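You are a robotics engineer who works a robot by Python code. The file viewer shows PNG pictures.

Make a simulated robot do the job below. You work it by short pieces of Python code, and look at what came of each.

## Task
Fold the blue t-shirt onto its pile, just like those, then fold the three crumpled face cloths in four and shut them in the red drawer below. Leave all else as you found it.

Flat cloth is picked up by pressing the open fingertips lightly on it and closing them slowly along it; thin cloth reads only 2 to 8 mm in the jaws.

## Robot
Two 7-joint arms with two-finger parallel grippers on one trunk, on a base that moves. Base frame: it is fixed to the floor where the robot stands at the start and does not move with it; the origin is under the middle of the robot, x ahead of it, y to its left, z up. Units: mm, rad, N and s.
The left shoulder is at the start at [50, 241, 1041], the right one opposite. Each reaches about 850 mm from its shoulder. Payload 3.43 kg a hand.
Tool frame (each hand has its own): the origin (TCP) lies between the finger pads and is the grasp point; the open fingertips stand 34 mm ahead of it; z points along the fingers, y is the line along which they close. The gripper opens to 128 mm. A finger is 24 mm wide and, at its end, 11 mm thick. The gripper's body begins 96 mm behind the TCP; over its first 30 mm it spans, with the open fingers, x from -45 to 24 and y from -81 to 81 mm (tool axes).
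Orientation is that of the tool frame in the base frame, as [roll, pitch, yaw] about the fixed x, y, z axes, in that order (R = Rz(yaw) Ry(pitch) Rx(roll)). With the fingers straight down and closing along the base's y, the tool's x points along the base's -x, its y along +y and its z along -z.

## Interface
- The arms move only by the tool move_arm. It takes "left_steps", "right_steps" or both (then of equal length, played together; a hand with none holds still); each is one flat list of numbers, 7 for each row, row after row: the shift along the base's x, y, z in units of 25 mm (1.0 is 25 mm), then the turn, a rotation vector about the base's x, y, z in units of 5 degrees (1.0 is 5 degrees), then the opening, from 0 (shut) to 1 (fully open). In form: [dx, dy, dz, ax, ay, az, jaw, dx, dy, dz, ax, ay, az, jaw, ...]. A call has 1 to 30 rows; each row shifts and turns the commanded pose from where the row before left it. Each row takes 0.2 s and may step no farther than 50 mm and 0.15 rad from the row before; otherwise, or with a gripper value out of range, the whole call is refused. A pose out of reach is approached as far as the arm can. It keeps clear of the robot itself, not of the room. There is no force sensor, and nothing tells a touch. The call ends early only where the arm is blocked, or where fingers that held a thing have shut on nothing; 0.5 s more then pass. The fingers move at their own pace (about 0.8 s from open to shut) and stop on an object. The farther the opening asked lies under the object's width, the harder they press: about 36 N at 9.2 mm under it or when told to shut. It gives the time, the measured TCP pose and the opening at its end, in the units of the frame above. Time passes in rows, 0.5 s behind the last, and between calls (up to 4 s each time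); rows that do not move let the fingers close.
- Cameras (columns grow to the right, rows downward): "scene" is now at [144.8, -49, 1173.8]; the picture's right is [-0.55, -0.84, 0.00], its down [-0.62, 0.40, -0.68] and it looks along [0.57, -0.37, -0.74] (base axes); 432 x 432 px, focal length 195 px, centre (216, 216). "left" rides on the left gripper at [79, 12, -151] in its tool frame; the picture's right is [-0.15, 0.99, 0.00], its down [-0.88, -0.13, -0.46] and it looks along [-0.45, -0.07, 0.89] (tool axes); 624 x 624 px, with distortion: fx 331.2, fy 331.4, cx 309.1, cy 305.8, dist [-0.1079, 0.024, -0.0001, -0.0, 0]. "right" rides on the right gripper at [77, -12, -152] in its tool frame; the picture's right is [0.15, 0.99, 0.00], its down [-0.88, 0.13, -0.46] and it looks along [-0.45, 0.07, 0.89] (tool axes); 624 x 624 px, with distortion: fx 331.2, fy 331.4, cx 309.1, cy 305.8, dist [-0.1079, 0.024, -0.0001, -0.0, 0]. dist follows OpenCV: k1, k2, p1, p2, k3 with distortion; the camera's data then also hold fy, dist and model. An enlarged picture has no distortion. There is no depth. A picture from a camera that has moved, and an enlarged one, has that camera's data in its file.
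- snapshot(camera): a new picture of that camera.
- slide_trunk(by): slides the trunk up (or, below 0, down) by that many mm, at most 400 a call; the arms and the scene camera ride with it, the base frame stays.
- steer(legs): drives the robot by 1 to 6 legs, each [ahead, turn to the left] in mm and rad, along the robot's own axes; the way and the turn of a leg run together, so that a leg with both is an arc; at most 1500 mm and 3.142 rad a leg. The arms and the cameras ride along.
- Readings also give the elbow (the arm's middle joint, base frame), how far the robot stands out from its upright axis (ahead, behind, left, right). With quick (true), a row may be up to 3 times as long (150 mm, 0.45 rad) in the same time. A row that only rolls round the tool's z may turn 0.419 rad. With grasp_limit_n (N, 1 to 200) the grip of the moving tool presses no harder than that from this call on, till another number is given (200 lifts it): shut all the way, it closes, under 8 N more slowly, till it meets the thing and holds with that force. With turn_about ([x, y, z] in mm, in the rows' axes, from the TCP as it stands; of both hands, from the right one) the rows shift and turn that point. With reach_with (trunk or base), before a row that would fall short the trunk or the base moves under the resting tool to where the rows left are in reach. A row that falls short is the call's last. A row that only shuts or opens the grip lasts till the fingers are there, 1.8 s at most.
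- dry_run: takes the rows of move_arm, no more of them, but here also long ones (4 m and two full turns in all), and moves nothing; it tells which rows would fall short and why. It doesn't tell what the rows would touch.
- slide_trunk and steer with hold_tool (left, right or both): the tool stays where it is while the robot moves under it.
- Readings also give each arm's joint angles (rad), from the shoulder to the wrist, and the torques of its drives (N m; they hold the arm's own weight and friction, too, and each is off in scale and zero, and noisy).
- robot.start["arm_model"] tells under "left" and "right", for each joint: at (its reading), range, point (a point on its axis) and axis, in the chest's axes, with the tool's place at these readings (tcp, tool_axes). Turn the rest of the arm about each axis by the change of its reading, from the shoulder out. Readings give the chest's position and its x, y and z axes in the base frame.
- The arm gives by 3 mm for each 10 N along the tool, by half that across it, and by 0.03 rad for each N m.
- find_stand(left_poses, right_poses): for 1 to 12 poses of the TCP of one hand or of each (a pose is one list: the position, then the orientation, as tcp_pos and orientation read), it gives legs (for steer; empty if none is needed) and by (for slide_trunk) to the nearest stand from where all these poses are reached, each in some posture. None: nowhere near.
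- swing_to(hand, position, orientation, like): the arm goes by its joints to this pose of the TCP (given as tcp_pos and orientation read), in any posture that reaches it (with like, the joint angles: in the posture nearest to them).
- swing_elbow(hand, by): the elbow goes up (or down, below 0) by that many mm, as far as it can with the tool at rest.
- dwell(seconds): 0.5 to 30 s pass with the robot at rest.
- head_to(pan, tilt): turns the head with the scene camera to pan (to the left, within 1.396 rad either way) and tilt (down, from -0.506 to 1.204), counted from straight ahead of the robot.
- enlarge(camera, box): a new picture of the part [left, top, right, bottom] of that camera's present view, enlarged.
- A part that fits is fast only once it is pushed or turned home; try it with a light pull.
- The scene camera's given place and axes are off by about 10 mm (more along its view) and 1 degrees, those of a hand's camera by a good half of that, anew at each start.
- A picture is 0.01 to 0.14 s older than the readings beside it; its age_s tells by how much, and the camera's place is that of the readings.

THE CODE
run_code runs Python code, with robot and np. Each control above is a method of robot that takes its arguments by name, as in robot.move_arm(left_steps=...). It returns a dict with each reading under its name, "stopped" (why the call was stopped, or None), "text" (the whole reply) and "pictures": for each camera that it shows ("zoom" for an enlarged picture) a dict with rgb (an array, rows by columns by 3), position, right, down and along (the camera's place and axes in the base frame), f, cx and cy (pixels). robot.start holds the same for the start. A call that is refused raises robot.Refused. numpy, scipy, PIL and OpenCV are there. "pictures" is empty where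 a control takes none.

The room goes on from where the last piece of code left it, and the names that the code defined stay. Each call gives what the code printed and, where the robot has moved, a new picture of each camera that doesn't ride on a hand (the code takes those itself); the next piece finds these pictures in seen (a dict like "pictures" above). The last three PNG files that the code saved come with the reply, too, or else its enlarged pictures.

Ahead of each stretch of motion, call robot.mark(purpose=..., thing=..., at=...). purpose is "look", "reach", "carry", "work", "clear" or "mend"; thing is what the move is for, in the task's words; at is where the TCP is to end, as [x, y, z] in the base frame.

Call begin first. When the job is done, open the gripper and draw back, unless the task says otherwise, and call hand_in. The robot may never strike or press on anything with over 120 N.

Request:
begin()

```text
The code runs in /workdir/runs/start0.
t: 0.0
left_tcp_pos: [433.9, -76.0, 835.1]
left_orientation: [3.142, 0.0, -3.14]
left_finger_gap: 128.0
left_joint angles: [1.539, -0.028, -1.433, 1.363, 1.511, -1.7, 1.386]
left_joint torques: [14.59, 0.18, 5.57, -0.11, 0.03, -0.04, -0.06]
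left_elbow: [359.0, 213.0, 1034.0]
right_tcp_pos: [330.3, -415.2, 886.3]
right_orientation: [3.141, 0.002, 3.14]
right_finger_gap: 128.0
right_joint angles: [0.166, 1.822, -0.035, 2.094, 1.854, -1.56, 0.497]
right_joint torques: [5.07, 9.14, 6.04, -1.45, 0.14, 0.05, 0.03]
right_elbow: [57.0, -542.0, 1119.0]
trunk travel left (down, up): [-212.0, 189.0]
robot x, y, heading: [-0.6, -1.9, 0.003]
stands out: [480.0, 280.0, 290.0, 610.0]
chest position: [0.0, 0.0, 1040.7]
chest axes: [[1.0, 0.0, 0.0], [0.0, 1.0, 0.0], [0.0, 0.0, 1.0]]
head pan, tilt: [-0.579, 0.829]
at 0 s; pictures: scene
```

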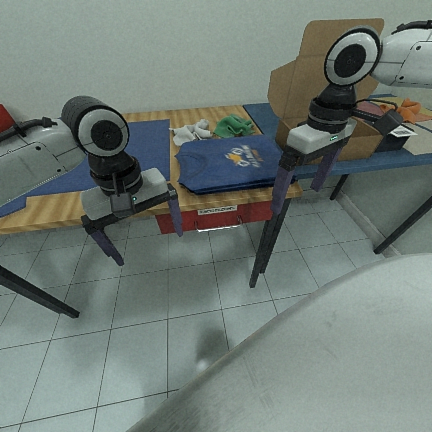

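```python
from PIL import Image
import json
print(robot.start.keys())
print(robot.start['text'])
print(robot.start['arm_model'])
def save(p,name,scale=1):
    im=Image.fromarray(np.asarray(p['rgb']).astype(np.uint8))
    if scale!=1: im=im.resize((int(im.width*scale),int(im.height*scale)),Image.LANCZOS)
    im.save(name)
s=robot.snapshot(camera='scene')['pictures']['scene']
print({k:v for k,v in s.items() if k!='rgb'})
save(s,'s.png',2.5)
l=robot.snapshot(camera='left')['pictures']['left']; save(l,'l.png',1.5)
r=robot.snapshot(camera='right')['pictures']['right']; save(r,'r.png',1.5)
print({k:v for k,v in l.items() if k!='rgb'})
```

```text
dict_keys(['stopped', 'text', 't', 'left_tcp_pos', 'left_orientation', 'left_finger_gap', 'left_joint angles', 'left_joint torques', 'left_elbow', 'right_tcp_pos', 'right_orientation', 'right_finger_gap', 'right_joint angles', 'right_joint torques', 'right_elbow', 'trunk travel left (down, up)', 'robot x, y, heading', 'stands out', 'chest position', 'chest axes', 'head pan, tilt', 'pictures', 'arm_model'])
t: 0.0
left_tcp_pos: [433.9, -76.0, 835.1]
left_orientation: [3.142, 0.0, -3.14]
left_finger_gap: 128.0
left_joint angles: [1.539, -0.028, -1.433, 1.363, 1.511, -1.7, 1.386]
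left_joint torques: [14.59, 0.18, 5.57, -0.11, 0.03, -0.04, -0.06]
left_elbow: [359.0, 213.0, 1034.0]
right_tcp_pos: [330.3, -415.2, 886.3]
right_orientation: [3.141, 0.002, 3.14]
right_finger_gap: 128.0
right_joint angles: [0.166, 1.822, -0.035, 2.094, 1.854, -1.56, 0.497]
right_joint torques: [5.07, 9.14, 6.04, -1.45, 0.14, 0.05, 0.03]
right_elbow: [57.0, -542.0, 1119.0]
trunk travel left (down, up): [-212.0, 189.0]
robot x, y, heading: [-0.6, -1.9, 0.003]
stands out: [480.0, 280.0, 290.0, 610.0]
chest position: [0.0, 0.0, 1040.7]
chest axes: [[1.0, 0.0, 0.0], [0.0, 1.0, 0.0], [0.0, 0.0, 1.0]]
head pan, tilt: [-0.579, 0.829]
{'left': {'at': [1.53903, -0.02758, -1.43274, 1.3631, 1.51111, -1.7003, 1.38579], 'range': [[-1.15192, 2.96706], [-0.40143, 2.56563], [-2.56563, 2.56563], [0.03491, 2.51327], [-2.86234, 2.86234], [-2.00713, 2.00713], [-3.00197, 3.00197]], 'point': [[50.0, 176.8, 0.0], [50.0, 241.2, 0.0], [142.9, 238.6, -2.9], [359.3, 212.8, -7.1], [396.5, 122.8, 4.1], [434.0, -76.0, 30.4], [434.0, -76.0, -24.6]], 'axis': [[0.0, -1.0, 0.0], [0.0317, 0.0, 0.9995], [-0.9991, 0.0276, 0.0317], [-0.0352, -0.1376, -0.9899], [-0.1836, 0.9745, -0.129], [-0.9827, -0.1851, 0.0004], [0.0004, 0.0, 1.0]], 'slides': [False, False, False, False, False, False, False], 'tcp': [433.9, -76.0, -205.6], 'tool_axes': [[-1.0, -0.0011, 0.0004], [-0.0011, 1.0, 0.0], [-0.0004, 0.0, -1.0]]}, 'right': {'at': [0.16598, 1.8223, -0.03508, 2.0944, 1.85302, -1.5605, 0.49812], 'range': [[-1.15192, 2.96706], [-0.40143, 2.56563], [-2.56563, 2.56563], [0.03491, 2.51327], [-2.86234, 2.86234], [-2.00713, 2.00713], [-3.00197, 3.00197]], 'point': [[50.0, -176.7, 0.0], [50.0, -241.1, 0.0], [46.2, -331.2, 22.8], [57.1, -541.6, 78.7], [150.7, -512.7, 83.4], [330.0, -415.4, 81.7], [330.1, -415.4, 26.7]], 'axis':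 [[0.0, -1.0, 0.0], [-0.9863, 0.0, -0.1652], [-0.0411, -0.9686, 0.2454], [-0.1254, 0.2487, 0.9604], [0.879, 0.4767, -0.0086], [0.4767, -0.879, 0.0], [0.0014, 0.0008, -1.0]], 'slides': [False, False, False, False, False, False, False], 'tcp': [330.3, -415.2, -154.3], 'tool_axes': [[-1.0, 0.0011, -0.0014], [0.0011, 1.0, 0.0008], [0.0014, 0.0008, -1.0]]}}
{'position': array([ 144.8,  -49. , 1173.8]), 'right': array([-0.548 , -0.8365,  0.    ]), 'down': array([-0.6167,  0.404 , -0.6757]), 'along': array([ 0.5652, -0.3703, -0.7372]), 'f': 194.7, 'cx': 216.0, 'cy': 216.0, 'age_s': 0.041}
{'position': array([355.4, -64.2, 986.2]), 'right': array([1.462e-01, 9.893e-01, 3.000e-04]), 'down': array([ 0.8797, -0.1302,  0.4575]), 'along': array([ 0.4526, -0.0666, -0.8892]), 'f': 331.2, 'cx': 309.1, 'cy': 305.8, 'fy': 331.4, 'dist': array([-1.079e-01,  2.400e-02, -1.000e-04, -0.000e+00,  0.000e+00]), 'model': 'radial', 'age_s': 0.033}
at 0 s; pictures: s.png, l.png, r.png
```

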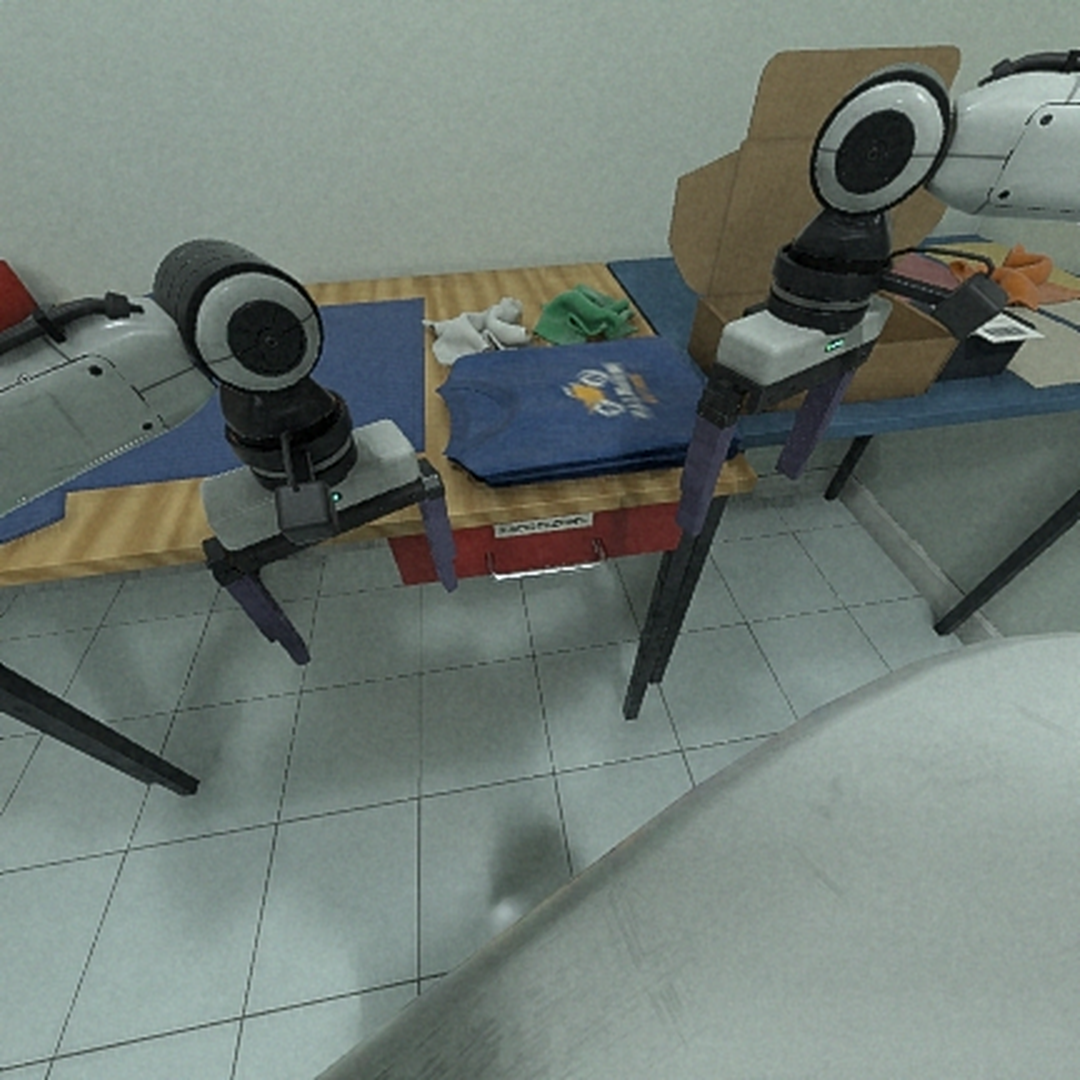

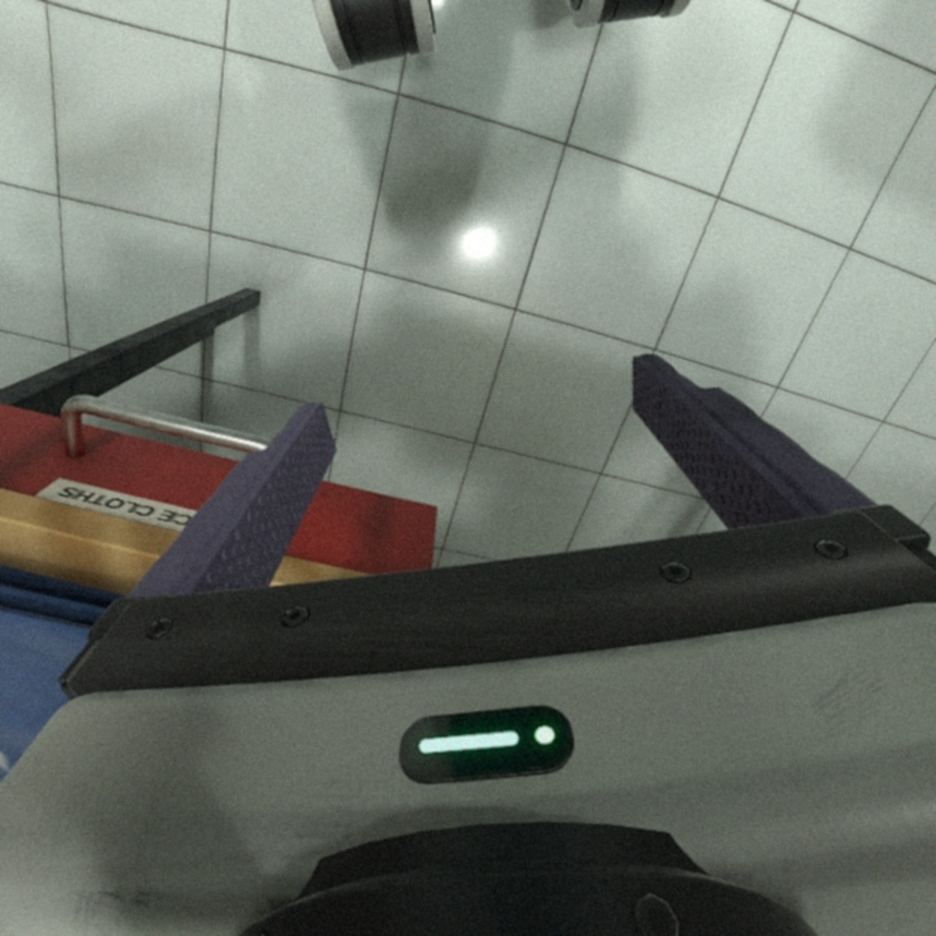

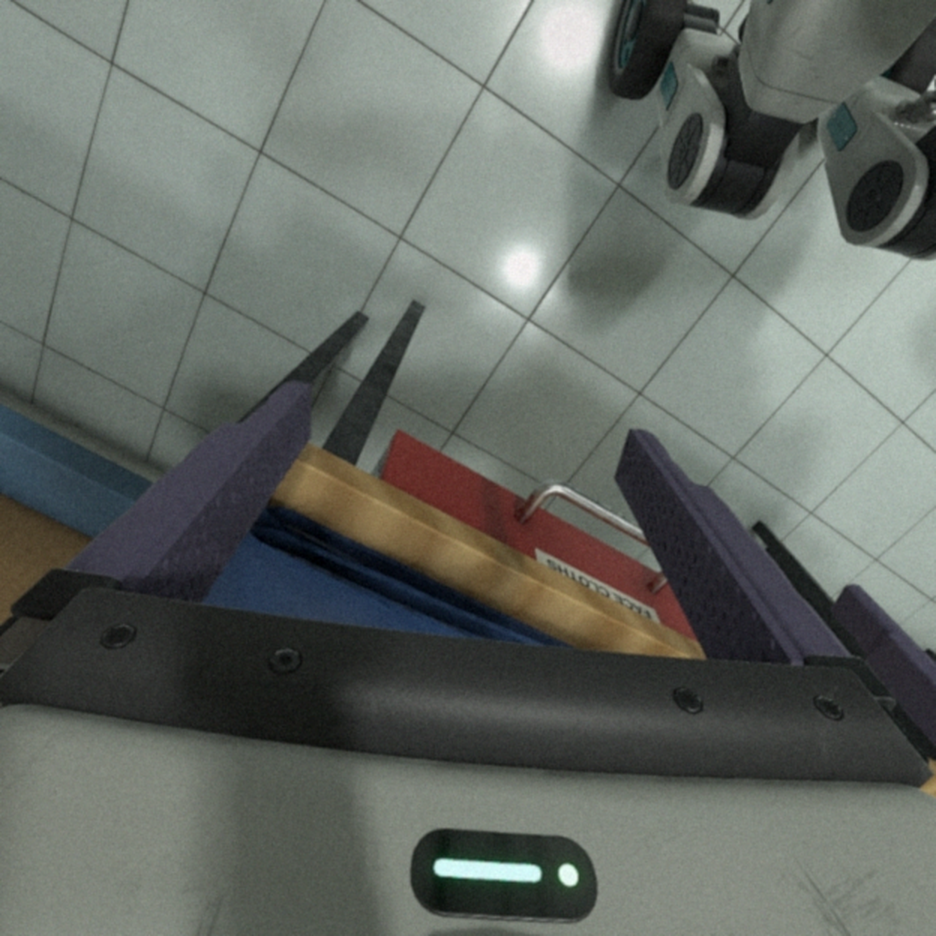

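```python
import cv2
def ray(p,u,v):
    if 'dist' in p and p.get('dist') is not None:
        K=np.array([[p['f'],0,p['cx']],[0,p.get('fy',p['f']),p['cy']],[0,0,1]])
        x,y=cv2.undistortPoints(np.array([[[u,v]]],float),K,np.array(p['dist']))[0,0]
    else:
        x,y=(u-p['cx'])/p['f'],(v-p['cy'])/p['f']
    d=np.array(p['right'])*x+np.array(p['down'])*y+np.array(p['along'])
    return np.array(p['position'],float),d/np.linalg.norm(d)
def hit(p,u,v,z):
    o,d=ray(p,u,v); return o+d*(z-o[2])/d[2]
def proj(p,P):
    P=np.atleast_2d(np.array(P,float))-np.array(p['position'])
    x=P@p['right']/(P@p['along']); y=P@p['down']/(P@p['along'])
    if 'dist' in p and p.get('dist') is not None:
        r2=x*x+y*y; k=1+p['dist'][0]*r2+p['dist'][1]*r2*r2; x=x*k;y=y*k
    return np.stack([p['cx']+p['f']*x,p['cy']+p.get('fy',p['f'])*y],-1)
def tri(obs):
    A=np.zeros((3,3));b=np.zeros(3);rs=[]
    for p,u,v in obs:
        o,d=ray(p,u,v);M=np.eye(3)-np.outer(d,d);A+=M;b+=M@o;rs.append((o,M))
    X=np.linalg.solve(A,b)
    return X,[round(float(np.linalg.norm(M@(X-o))),1) for o,M in rs]
np.set_printoptions(precision=1,suppress=True)
s0,l0,r0=s,l,r
z=robot.enlarge(camera='scene',box=[160,95,310,245])['pictures']['zoom']; z0=z
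print(z['rgb'].shape,{k:v for k,v in z.items() if k!='rgb'})
save(z,'z1.png',2)
z=robot.enlarge(camera='scene',box=[160,100,270,210])['pictures']['zoom'];save(z,'z2.png',2)
z=robot.enlarge(camera='scene',box=[0,80,180,260])['pictures']['zoom'];save(z,'z3.png',2)
```

```text
(432, 432, 3) {'position': array([ 144.8,  -49. , 1173.8]), 'right': array([-0.5, -0.8,  0. ]), 'down': array([-0.6,  0.4, -0.7]), 'along': array([ 0.6, -0.4, -0.7]), 'f': 560.7, 'cx': 161.3, 'cy': 348.5, 'age_s': 0.041}
at 0 s; pictures: z1.png, z2.png, z3.png
```

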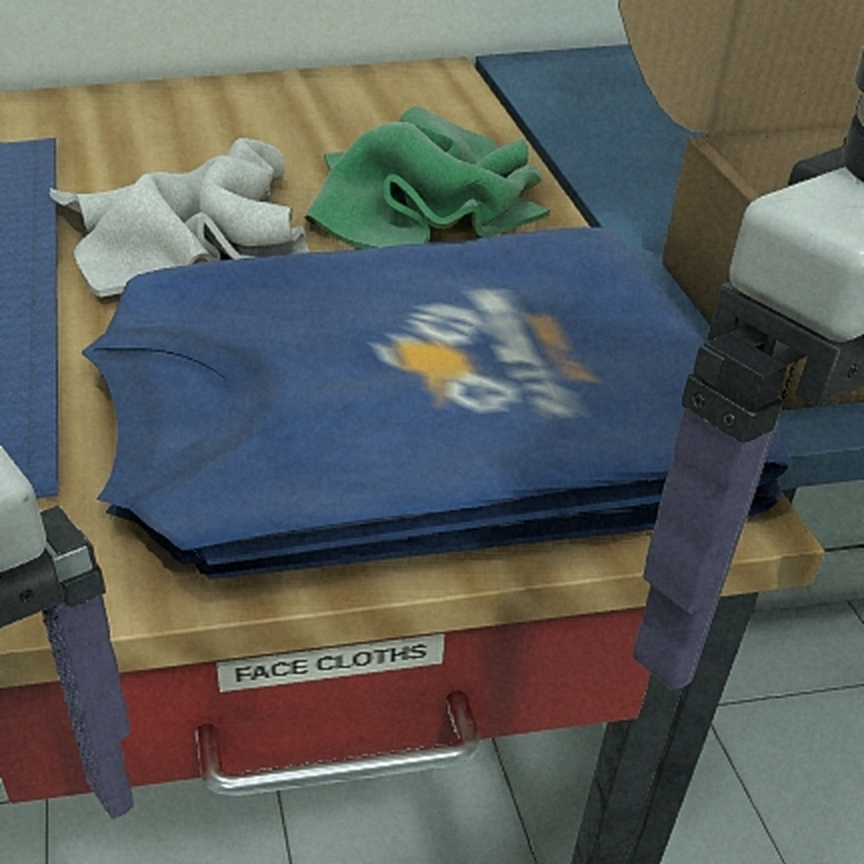

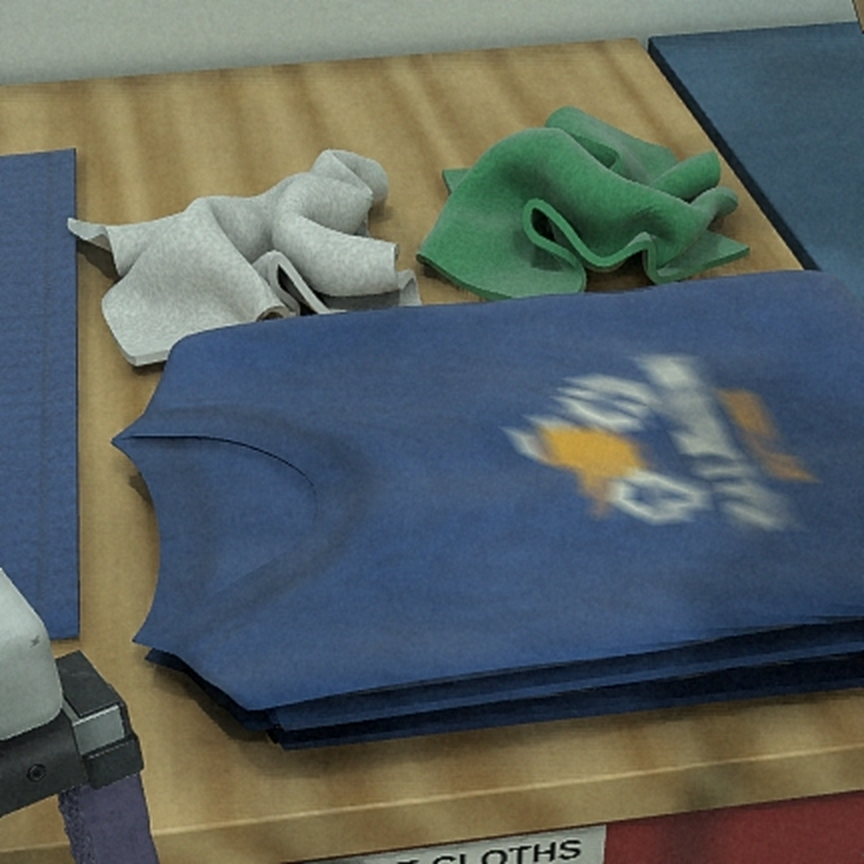

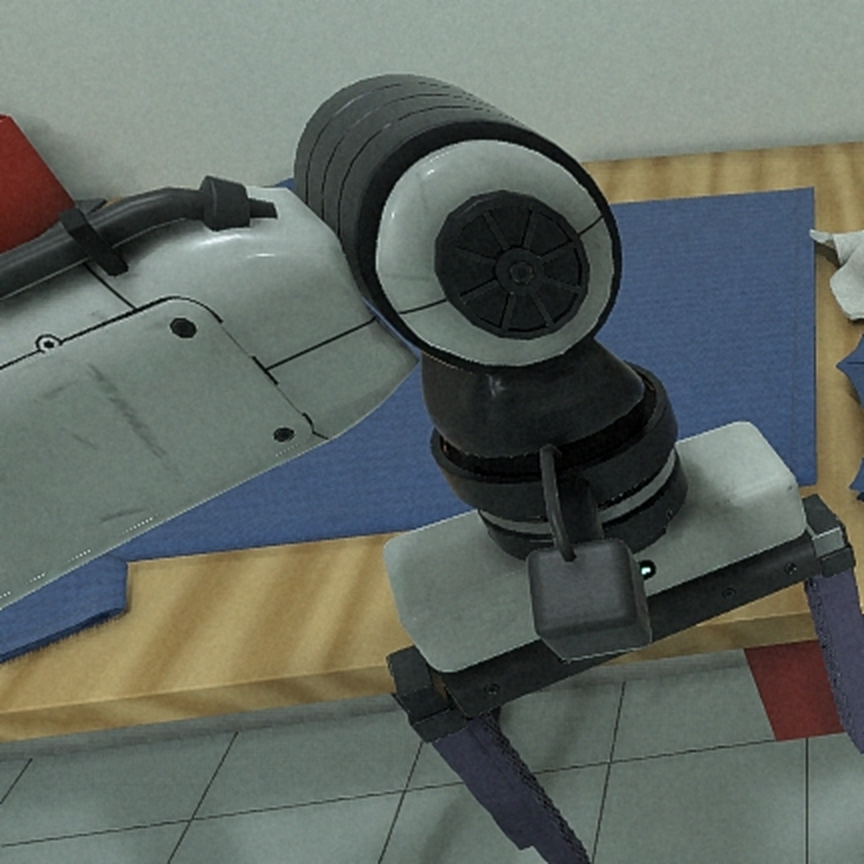

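```python
print('drawer LL',tri([(s0,404/2.5-.5,585/2.5-.5),(l0,437/1.5,506/1.5)]))
print('handle R base',tri([(z0,457/2,703/2),(l0,75/1.5,451/1.5),(r0,523/1.5,516/1.5)]))
print('label LR',tri([(z0,443/2,663/2),(l0,55/1.5,479/1.5),(r0,535/1.5,548/1.5)]))
print('label LL',tri([(z0,220/2,691/2),(r0,655/1.5,608/1.5)]))
print('table corner low',tri([(z0,815/2,584/2),(r0,309/1.5,445/1.5)]))
print('leg foot',hit(s0,630/2.5,718/2.5,0),hit(l0,256/1.5,293/1.5,0),hit(r0,418/1.5,303/1.5,0))
print('leg foot left',hit(s0,190/2.5,793/2.5,0))
robot.mark(purpose='look',thing='blue t-shirt',at=[433.9,-76,835.1])
o=robot.head_to(pan=0.15,tilt=0.7)
s1=robot.snapshot(camera='scene')['pictures']['scene']; save(s1,'s.png',2.5)
```

```text
drawer LL (array([ 518.4, -104.6,  725.2]), [0.4, 0.4])
handle R base (array([ 459.7, -346.1,  705.6]), [1.2, 5.3, 6.4])
label LR (array([ 465.6, -338.6,  737.3]), [1.7, 6.1, 7.0])
label LL (array([ 518.2, -226.5,  736.4]), [3.4, 3.4])
table corner low (array([ 372. , -492.4,  795.7]), [7.5, 7.5])
leg foot [ 429.  -498.9    0. ] [ 437.5 -486.7    0. ] [ 443.  -492.4    0. ]
leg foot left [833.6 426.8   0. ]
at 1 s; pictures: scene, s.png
```

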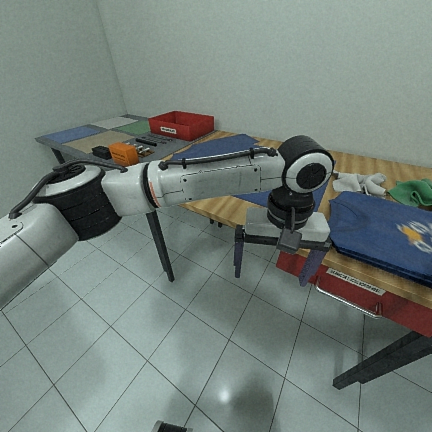

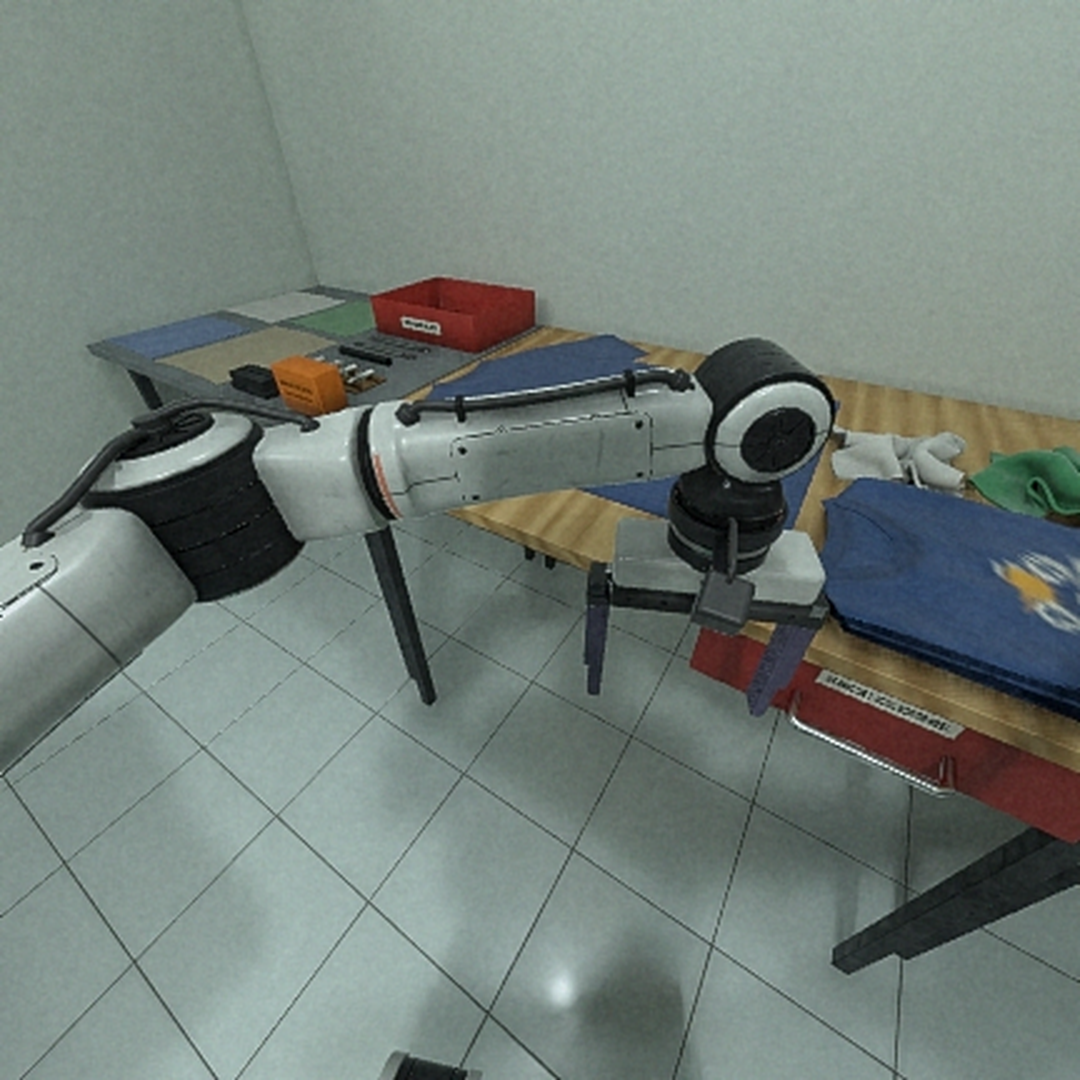

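```python
zr=robot.enlarge(camera='right',box=[140,250,480,590])['pictures']['zoom'];save(zr,'z1.png',1.5)
zl=robot.enlarge(camera='left',box=[0,220,320,540])['pictures']['zoom'];save(zl,'z2.png',1.5)
zs=robot.enlarge(camera='scene',box=[130,90,350,310])['pictures']['zoom'];save(zs,'z3.png',2)
print(zr['rgb'].shape,{k:v for k,v in zr.items() if k!='rgb'})
```

```text
(624, 624, 3) {'position': array([ 252.6, -426.2, 1038.1]), 'right': array([-0.1,  1. ,  0. ]), 'down': array([0.9, 0.1, 0.5]), 'along': array([ 0.5,  0.1, -0.9]), 'f': 549.2, 'cx': 310.2, 'cy': 99.0, 'age_s': 0.014}
at 1 s; pictures: z1.png, z2.png, z3.png
```

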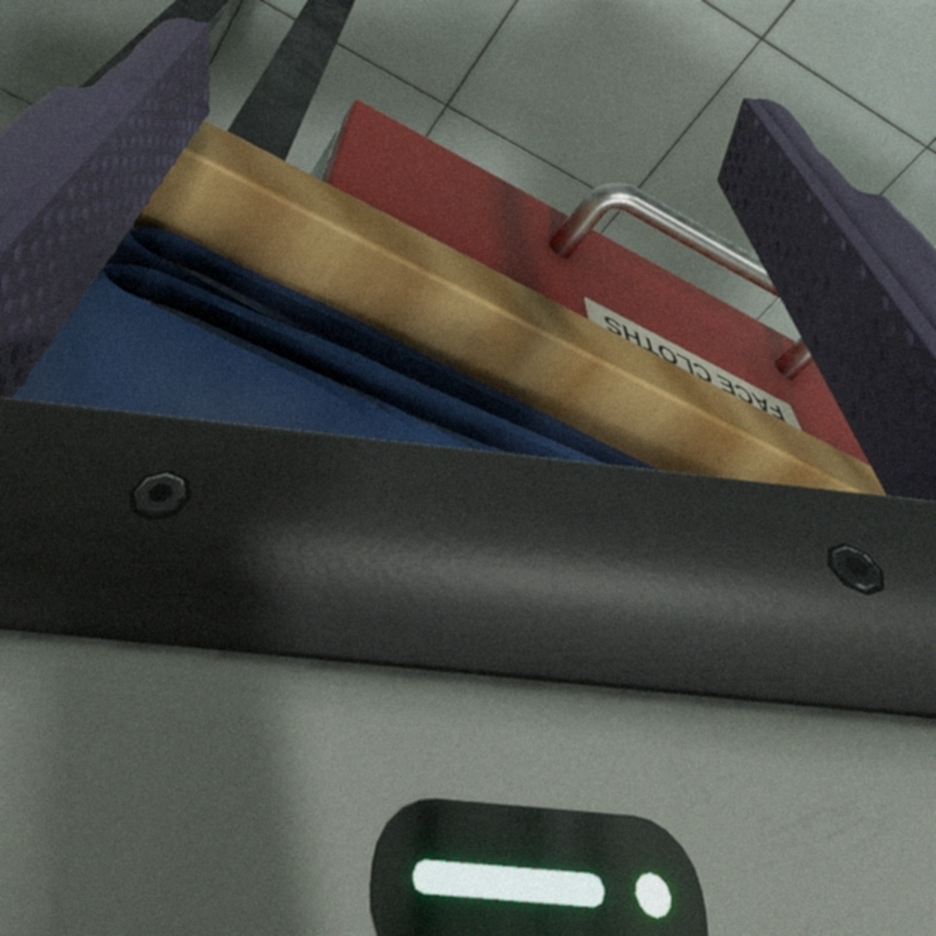

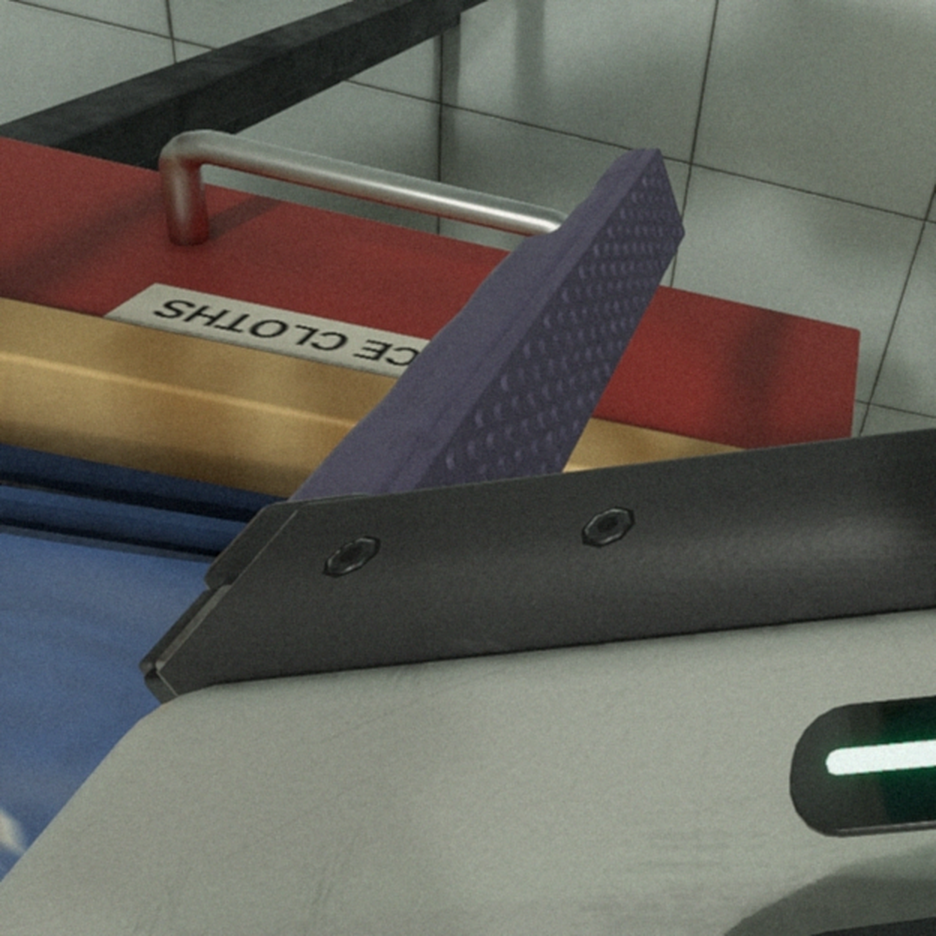

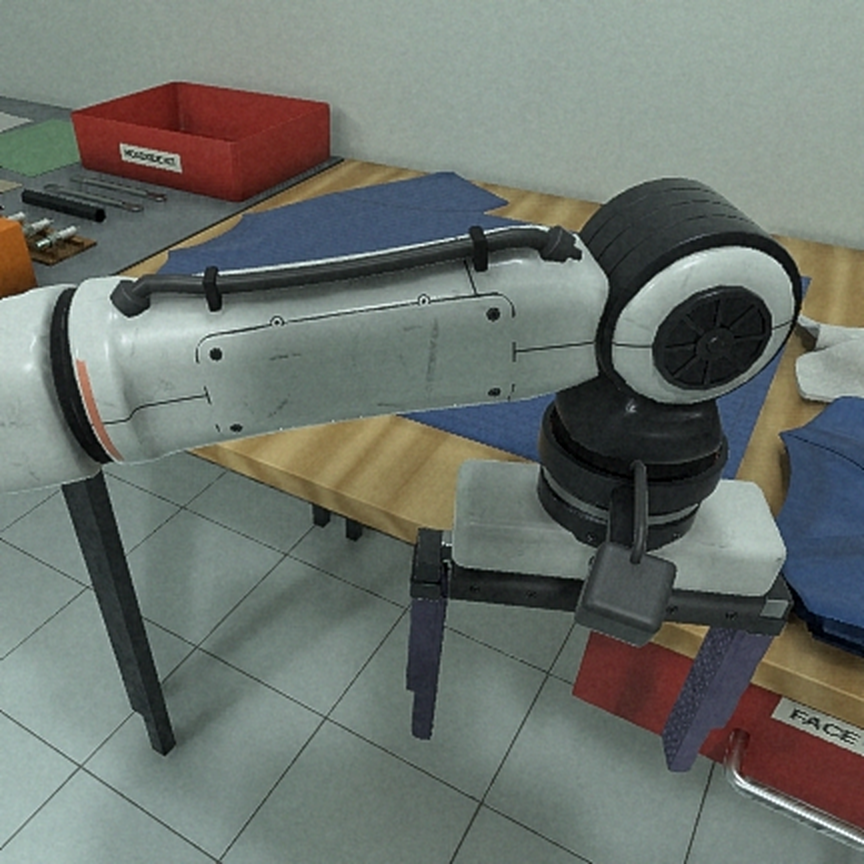

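```python
np.set_printoptions(precision=3,suppress=True)
def plane(p,a,b):
    o,d1=ray(p,*a);_,d2=ray(p,*b);n=np.cross(d1,d2);n/=np.linalg.norm(n);return n,n@o
for z in (760,780,800,820):
    print(z)
    print(' R',hit(zr,190/1.5,150/1.5,z),hit(zr,850/1.5,484/1.5,z))
    print(' L',hit(zl,0,357/1.5,z),hit(zl,340/1.5,428/1.5,z))
    print(' S',hit(z0,0,655/2,z),hit(z0,822/2,548/2,z), 'back', hit(z0,473/2,57/2,z),hit(z0,0,92/2,z))
    print(' S1',hit(zs,190/2,443/2,z),hit(zs,415/2,535/2,z),'back',hit(zs,347/2,158/2,z))
print(tri([(zr,562/1.5,247/1.5),(zl,188/1.5,234/1.5)]))
print(tri([(zr,585/1.5,297/1.5),(zl,155/1.5,283/1.5)]))
```

```text
760
 R [ 410.739 -508.856  760.   ] [ 548.295 -195.639  760.   ]
 L [ 467.26  -371.062  760.   ] [ 509.883 -277.093  760.   ]
 S [ 578.393 -133.162  760.   ] [ 402.44  -558.087  760.   ] back [1137.803 -888.28   760.   ] [1316.897 -434.997  760.   ]
 S1 [720.041 238.185 760.   ] [624.909  19.733 760.   ] back [1607.216  213.888  760.   ]
780
 R [ 399.366 -502.912  780.   ] [ 527.029 -212.22   780.   ]
 L [ 457.369 -343.93   780.   ] [ 496.224 -258.269  780.   ]
 S [ 557.436 -129.094  780.   ] [ 389.988 -533.481  780.   ] back [1089.809 -847.715  780.   ] [1260.247 -416.341  780.   ]
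 S1 [693.996 227.672 780.   ] [603.331  19.478 780.   ] back [1539.509  204.516  780.   ]
800
 R [ 387.993 -496.968  800.   ] [ 505.764 -228.802  800.   ]
 L [ 447.479 -316.798  800.   ] [ 482.565 -239.446  800.   ]
 S [ 536.479 -125.026  800.   ] [ 377.535 -508.876  800.   ] back [1041.814 -807.151  800.   ] [1203.596 -397.685  800.   ]
 S1 [667.95  217.158 800.   ] [581.753  19.222 800.   ] back [1471.802  195.143  800.   ]
820
 R [ 376.62  -491.023  820.   ] [ 484.499 -245.383  820.   ]
 L [ 437.589 -289.666  820.   ] [ 468.906 -220.623  820.   ]
 S [ 515.523 -120.958  820.   ] [ 365.083 -484.27   820.   ] back [ 993.82  -766.586  820.   ] [1146.946 -379.029  820.   ]
 S1 [641.904 206.645 820.   ] [560.174  18.967 820.   ] back [1404.096  185.771  820.   ]
(array([ 460.843, -346.833,  706.777]), [6.5, 6.5])
(array([ 466.185, -338.472,  736.458]), [6.8, 6.8])
at 1 s; pictures: none, as the robot has not moved
```

```python
TH=-0.415
ex=np.array([np.cos(TH),np.sin(TH),0]);ey=np.array([-np.sin(TH),np.cos(TH),0]);ez=np.array([0,0,1.])
RT=np.stack([ex,ey,ez],1)
def toT(P): return np.array(P,float)@RT
def toB(Q): return np.array(Q,float)@RT.T
np.set_printoptions(precision=1,suppress=True)
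print('knee',tri([(l0,385/1.5,62/1.5),(r0,735/1.5,212/1.5)]))
print('knee2',tri([(l0,630/1.5,18/1.5),(r0,920/1.5,255/1.5)]))
for nm,p,u,v in [('hem far',s0,424/2.5,298/2.5),('hem near',s0,425/2.5,453/2.5),('armpit near',s0,67/2.5,492/2.5),('sleeve near',s0,66/2.5,520/2.5),
   ('far sleeve tip',zs,452/2,172/2),('far sleeve2',zs,510/2,203/2),('far armpit',zs,485/2,212/2),('collar far',zs,243/2,215/2),('collar near',zs,168/2,252/2),
   ('table BL',zs,347/2,158/2),('table FR',z0,822/2,548/2),('table BR',z0,473/2,57/2),('white',z0,190/2,220/2),('green',z0,430/2,200/2),('pile NL',z0,200/2,575/2)]:
    print(nm,toT(hit(p,u,v,790)))
print(toT([435,-492,0]),toT([834,427,0]),toT([518,-104,725]))
zz=robot.enlarge(camera='scene',box=[320,150,432,262])['pictures']['zoom'];save(zz,'z3.png',2)
```

```text
knee (array([ 207.6, -117. ,  424.1]), [5.0, 5.0])
knee2 (array([210.9, 105.4, 459.8]), [6.8, 6.8])
hem far [1173.1   74.7  790. ]
hem near [672.3  76.1 790. ]
armpit near [666.1 491.8 790. ]
sleeve near [615.5 470.5 790. ]
far sleeve tip [1325.3  608.   790. ]
far sleeve2 [1242.1  473.6  790. ]
far armpit [1188.5  489.6  790. ]
collar far [993.5 775.8 790. ]
collar near [837.4 776.9 790. ]
table BL [1297.3  789.9  790. ]
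table FR [ 561.3 -322.2  790. ]
table BR [1309.  -327.5  790. ]
white [1001.5  -25.6  790. ]
green [1005.5 -213.6  790. ]
pile NL [593.8   4.1 790. ]
[ 596.4 -274.8    0. ] [591. 727.   0.] [516.  113.7 725. ]
at 1 s; pictures: z3.png
```

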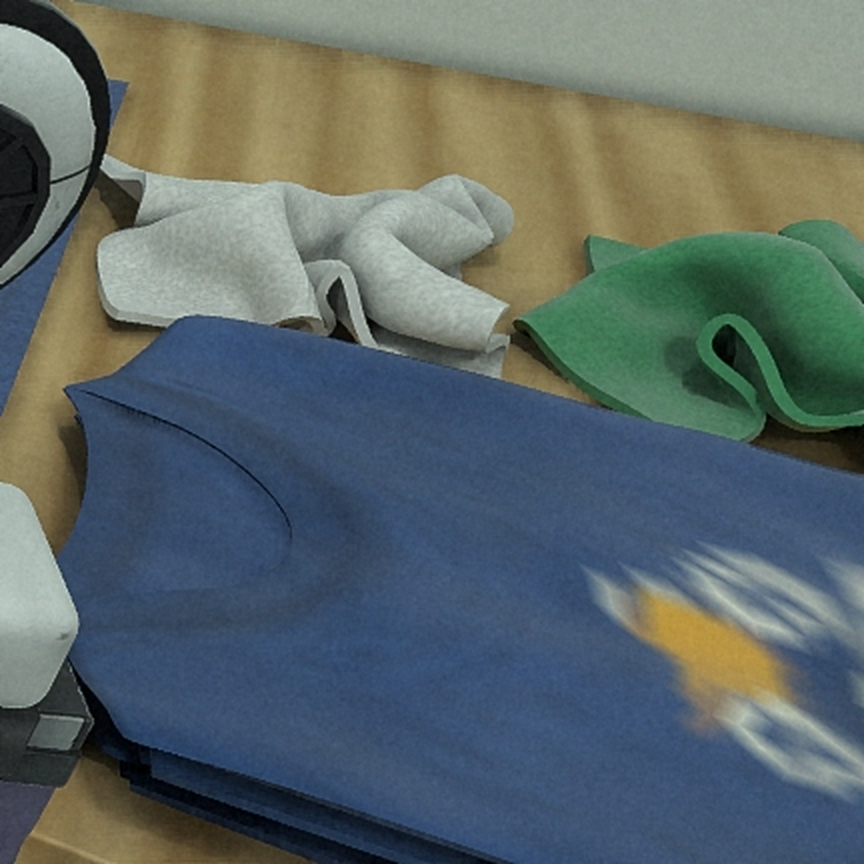

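```python
from scipy.spatial.transform import Rotation as Rot, Slerp
AM=robot.start['arm_model']
last=o
def Rof(ori): return Rot.from_euler('xyz',ori)
RDOWN=Rot.from_matrix(np.diag([-1.,1,-1]))
def ori(yaw=0,tv=0,tu=0):
    """table-frame: yaw deg (0: fingers close along u, camera on robot side); tv: fingers lean to +v (deg); tu: fingers lean to +u. returns base-frame Rotation"""
    return Rot.from_matrix(RT)*Rot.from_rotvec([np.radians(tu),-np.radians(tv),0])*Rot.from_euler('z',yaw,degrees=True)*RDOWN
cmd={}
def sync(o=None,hands=('left','right')):
    o=o or last
    for h in hands:
        j=cmd[h][2] if h in cmd else 128.
        cmd[h]=[np.array(o[h+'_tcp_pos'],float),Rof(o[h+'_orientation']),j]
sync()
def show(o):
    global last
    last=o
    print('t',o['t'],'stopped:',o['stopped'])
    for h in ('left','right'):
        c=toT(cmd[h][0]); m=toT(o[h+'_tcp_pos'])
        print(' ',h,'T',m,'err',m-c,'gap',o[h+'_finger_gap'],'q',np.round(o[h+'_joint angles'],2).tolist(),'elb',toT(o[h+'_elbow']))
    b=o['robot x, y, heading']; print('  base T',toT([b[0],b[1],0])[:2],'head',round(b[2]-TH,3),'chest z',o['chest position'][2],'out',o['stands out'])
def seg(h_state,tgt,n):
    p0,R0,j0=h_state; p1,R1,j1=tgt
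    rv=(R1*R0.inv()).as_rotvec()
    return [(p0+(p1-p0)*k/n,Rot.from_rotvec(rv*k/n)*R0,j1) for k in range(1,n+1)]
def need(st,tg,step,ang):
    return max(1,int(np.ceil(max(np.linalg.norm(tg[0]-st[0])/step,(tg[1]*st[1].inv()).magnitude()/ang)-1e-6)))
def build(wps,step=45,ang=0.14):
    """wps: list of dicts with 'left'/'right': (posT or None, Rot or None, gap mm or None), optional n, step"""
    st={h:tuple(cmd[h]) for h in cmd}; out={h:[] for h in cmd}
    for w in wps:
        tg={}
        for h in st:
            a=w.get(h) or (None,None,None)
            tg[h]=(st[h][0] if a[0] is None else toB(a[0]), st[h][1] if a[1] is None else a[1], st[h][2] if a[2] is None else a[2])
        n=max([need(st[h],tg[h],w.get('step',step),ang) for h in st]+[w.get('n',1)])
        for h in st:
            sg=seg(st[h],tg[h],n)
            if w.get('ramp'): sg=[(p,R,st[h][2]+(j-st[h][2])*(k+1)/n) for k,(p,R,j) in enumerate(sg)]
            out[h]+=sg; st[h]=tg[h]
    return out
def rows(start,poses):
    r=[];p0,R0,_=start
    for p,R,j in poses:
        r+=list((p-p0)/25)+list(np.degrees((R*R0.inv()).as_rotvec())/5)+[float(np.clip(j/128,0,1))];p0,R0=p,R
    return [float(x) for x in r]
def go(wps,dry=False,step=45,ang=0.14,**kw):
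    out=build(wps,step,ang); hands=[h for h in ('left','right') if any(h in w for w in wps)]
    N=len(out['left'])
    if dry:
        k=max(1,int(np.ceil(N/30))); idx=list(range(N-1,-1,-k))[::-1]
        o=robot.dry_run(**{h+'_steps':rows(cmd[h],[out[h][i] for i in idx]) for h in hands}); print(N,'rows',o['text']); return o
    nch=int(np.ceil(N/30)); sz=int(np.ceil(N/nch))
    for i in range(0,N,sz):
        o=robot.move_arm(**{h+'_steps':rows(cmd[h],out[h][i:i+sz]) for h in hands},**kw)
        for h in hands: cmd[h]=list(out[h][min(i+sz,N)-1])
        if o['stopped']: print(o['text']); break
    show(o); return o
def mark(purpose,thing,atT): robot.mark(purpose=purpose,thing=thing,at=[float(x) for x in toB(atT)])
def snap(c='scene'): return robot.snapshot(camera=c)['pictures'][c]
def zoom(c,box): return robot.enlarge(camera=c,box=[int(b) for b in box])['pictures']['zoom']
def hitT(p,u,v,z): return toT(hit(p,u,v,z))
def projT(p,Q): return proj(p,toB(Q))
RB=lambda yaw: Rot.from_euler('z',yaw,degrees=True)*RDOWN
o=go([dict(left=(toT([300,340,850]),RB(-90),60),right=(toT([300,-380,850]),RB(90),60))],dry=True)
print(o.keys())
```

```text
12 rows every row is in reach
dict_keys(['stopped', 'text', 'every row is in reach', 'pictures'])
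at 1 s; pictures: scene
```

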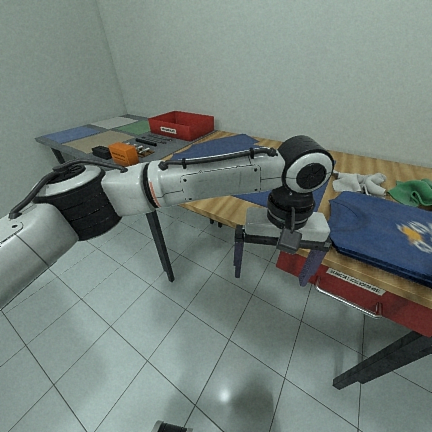

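```python
def stand_to(v,u,head=0.0,reverse=False):
    b=last['robot x, y, heading']; P=toB([v,u,0])[:2]-np.array(b[:2]); a=np.arctan2(P[1],P[0]); d=np.linalg.norm(P)
    w=lambda x:(x+np.pi)%(2*np.pi)-np.pi
    if reverse: a=w(a+np.pi); d=-d
    return [[0,float(w(a-b[2]))],[float(d),0],[0,float(w(TH+head-a))]]
mark('reach','blue t-shirt',[600,700,980])
o=robot.slide_trunk(by=150); sync(o); show(o)
s2=snap(); 
legs=stand_to(270,390); print(legs)
o=robot.steer(legs=legs); sync(o); show(o)
s3=snap()
o=go([dict(left=([570,730,960],ori(-90),60),right=([570,10,960],ori(90),60))])
o=robot.head_to(pan=0,tilt=0.75); show(o)
s4=snap(); save(s4,'s.png',2.5); save(s2,'s2.png',2)
```

```text
t 3.8 stopped: None
  left T [427.8 105.3 984.4] err [0. 0. 0.] gap 128.0 q [1.54, -0.03, -1.43, 1.36, 1.51, -1.7, 1.39] elb [ 242.6  339.7 1183. ]
  right T [ 470.  -246.5 1035.7] err [0. 0. 0.] gap 128.0 q [0.16, 1.82, -0.03, 2.09, 1.85, -1.56, 0.5] elb [ 271.6 -472.6 1269. ]
  base T [ 0.2 -2. ] head 0.418 chest z 1190.9 out [480.0, 280.0, 290.0, 610.0]
[[0, 0.5499958296564662], [475.84838981933956, 0], [0, -0.9679958296564664]]
t 10.7 stopped: None
  left T [698.5 317.  985.2] err [0. 0. 0.] gap 128.0 q [1.54, -0.03, -1.43, 1.36, 1.51, -1.7, 1.39] elb [ 616.8  604.  1183. ]
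  right T [ 602.4  -24.5 1036.4] err [0. 0. 0.] gap 128.0 q [0.17, 1.82, -0.03, 2.09, 1.85, -1.57, 0.5] elb [ 332.6 -157.2 1268. ]
  base T [259.9 383.6] head 0.019 chest z 1190.9 out [480.0, 280.0, 290.0, 610.0]
t 13.6 stopped: None
  left T [570.  729.9 960.3] err [ 0.  -0.1  0.3] gap 60.2 q [1.36, 1.48, -1.32, 2.31, 1.59, -1.61, -0.77] elb [ 348.1  933.6 1183. ]
  right T [569.5  10.2 959.2] err [-0.5  0.2 -0.8] gap 60.5 q [0.32, 1.74, -0.38, 2.31, 1.65, -1.42, -0.88] elb [ 328.8 -163.3 1238. ]
  base T [259.9 383.6] head 0.019 chest z 1188.6 out [380.0, 280.0, 610.0, 620.0]
t 14.7 stopped: None
  left T [570.6 729.9 960.3] err [ 0.6 -0.1  0.3] gap 60.2 q [1.36, 1.48, -1.32, 2.31, 1.58, -1.61, -0.76] elb [ 349.4  933.1 1183. ]
  right T [569.7  10.1 959.4] err [-0.3  0.1 -0.6] gap 60.5 q [0.32, 1.74, -0.38, 2.31, 1.65, -1.42, -0.88] elb [ 328.8 -163.3 1238. ]
  base T [259.9 383.6] head 0.019 chest z 1188.6 out [380.0, 280.0, 610.0, 620.0]
at 15 s; pictures: scene, s.png, s2.png
```

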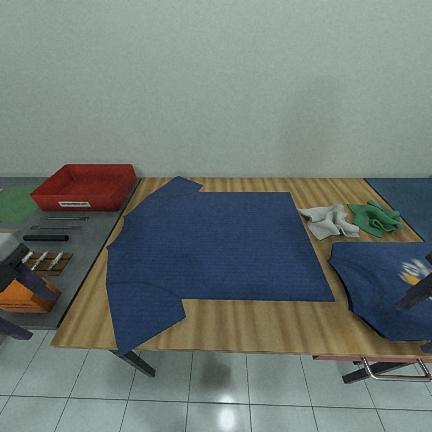

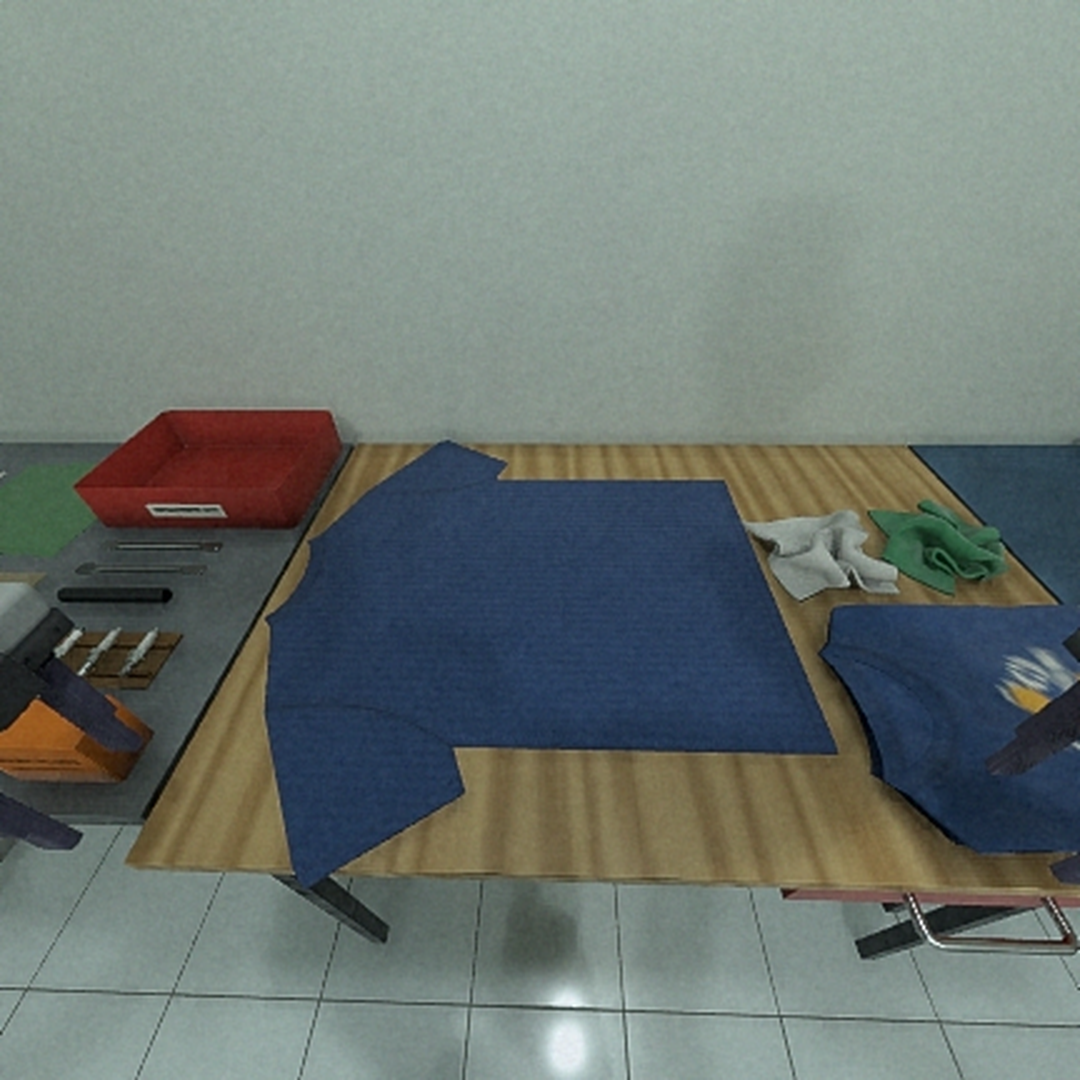

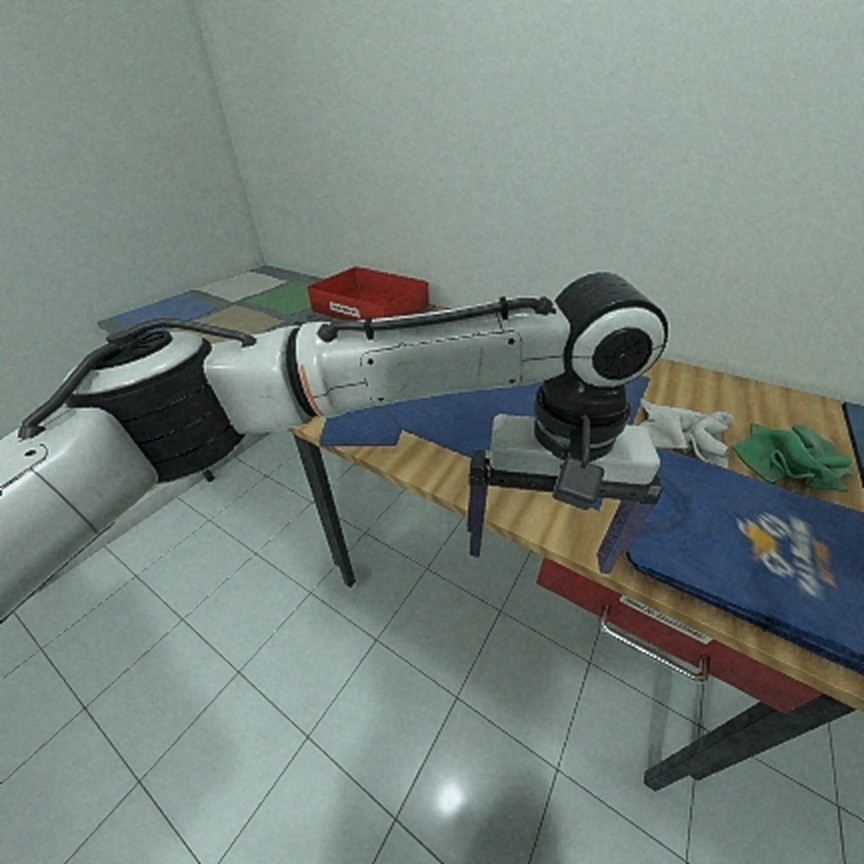

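```python
l4=snap('left');r4=snap('right')
save(l4,'l.png',1.5);save(r4,'r.png',1.5)
z4c=zoom('scene',[290,165,420,295]);save(z4c,'z.png',2)
```

```text
at 15 s; pictures: l.png, r.png, z.png
```

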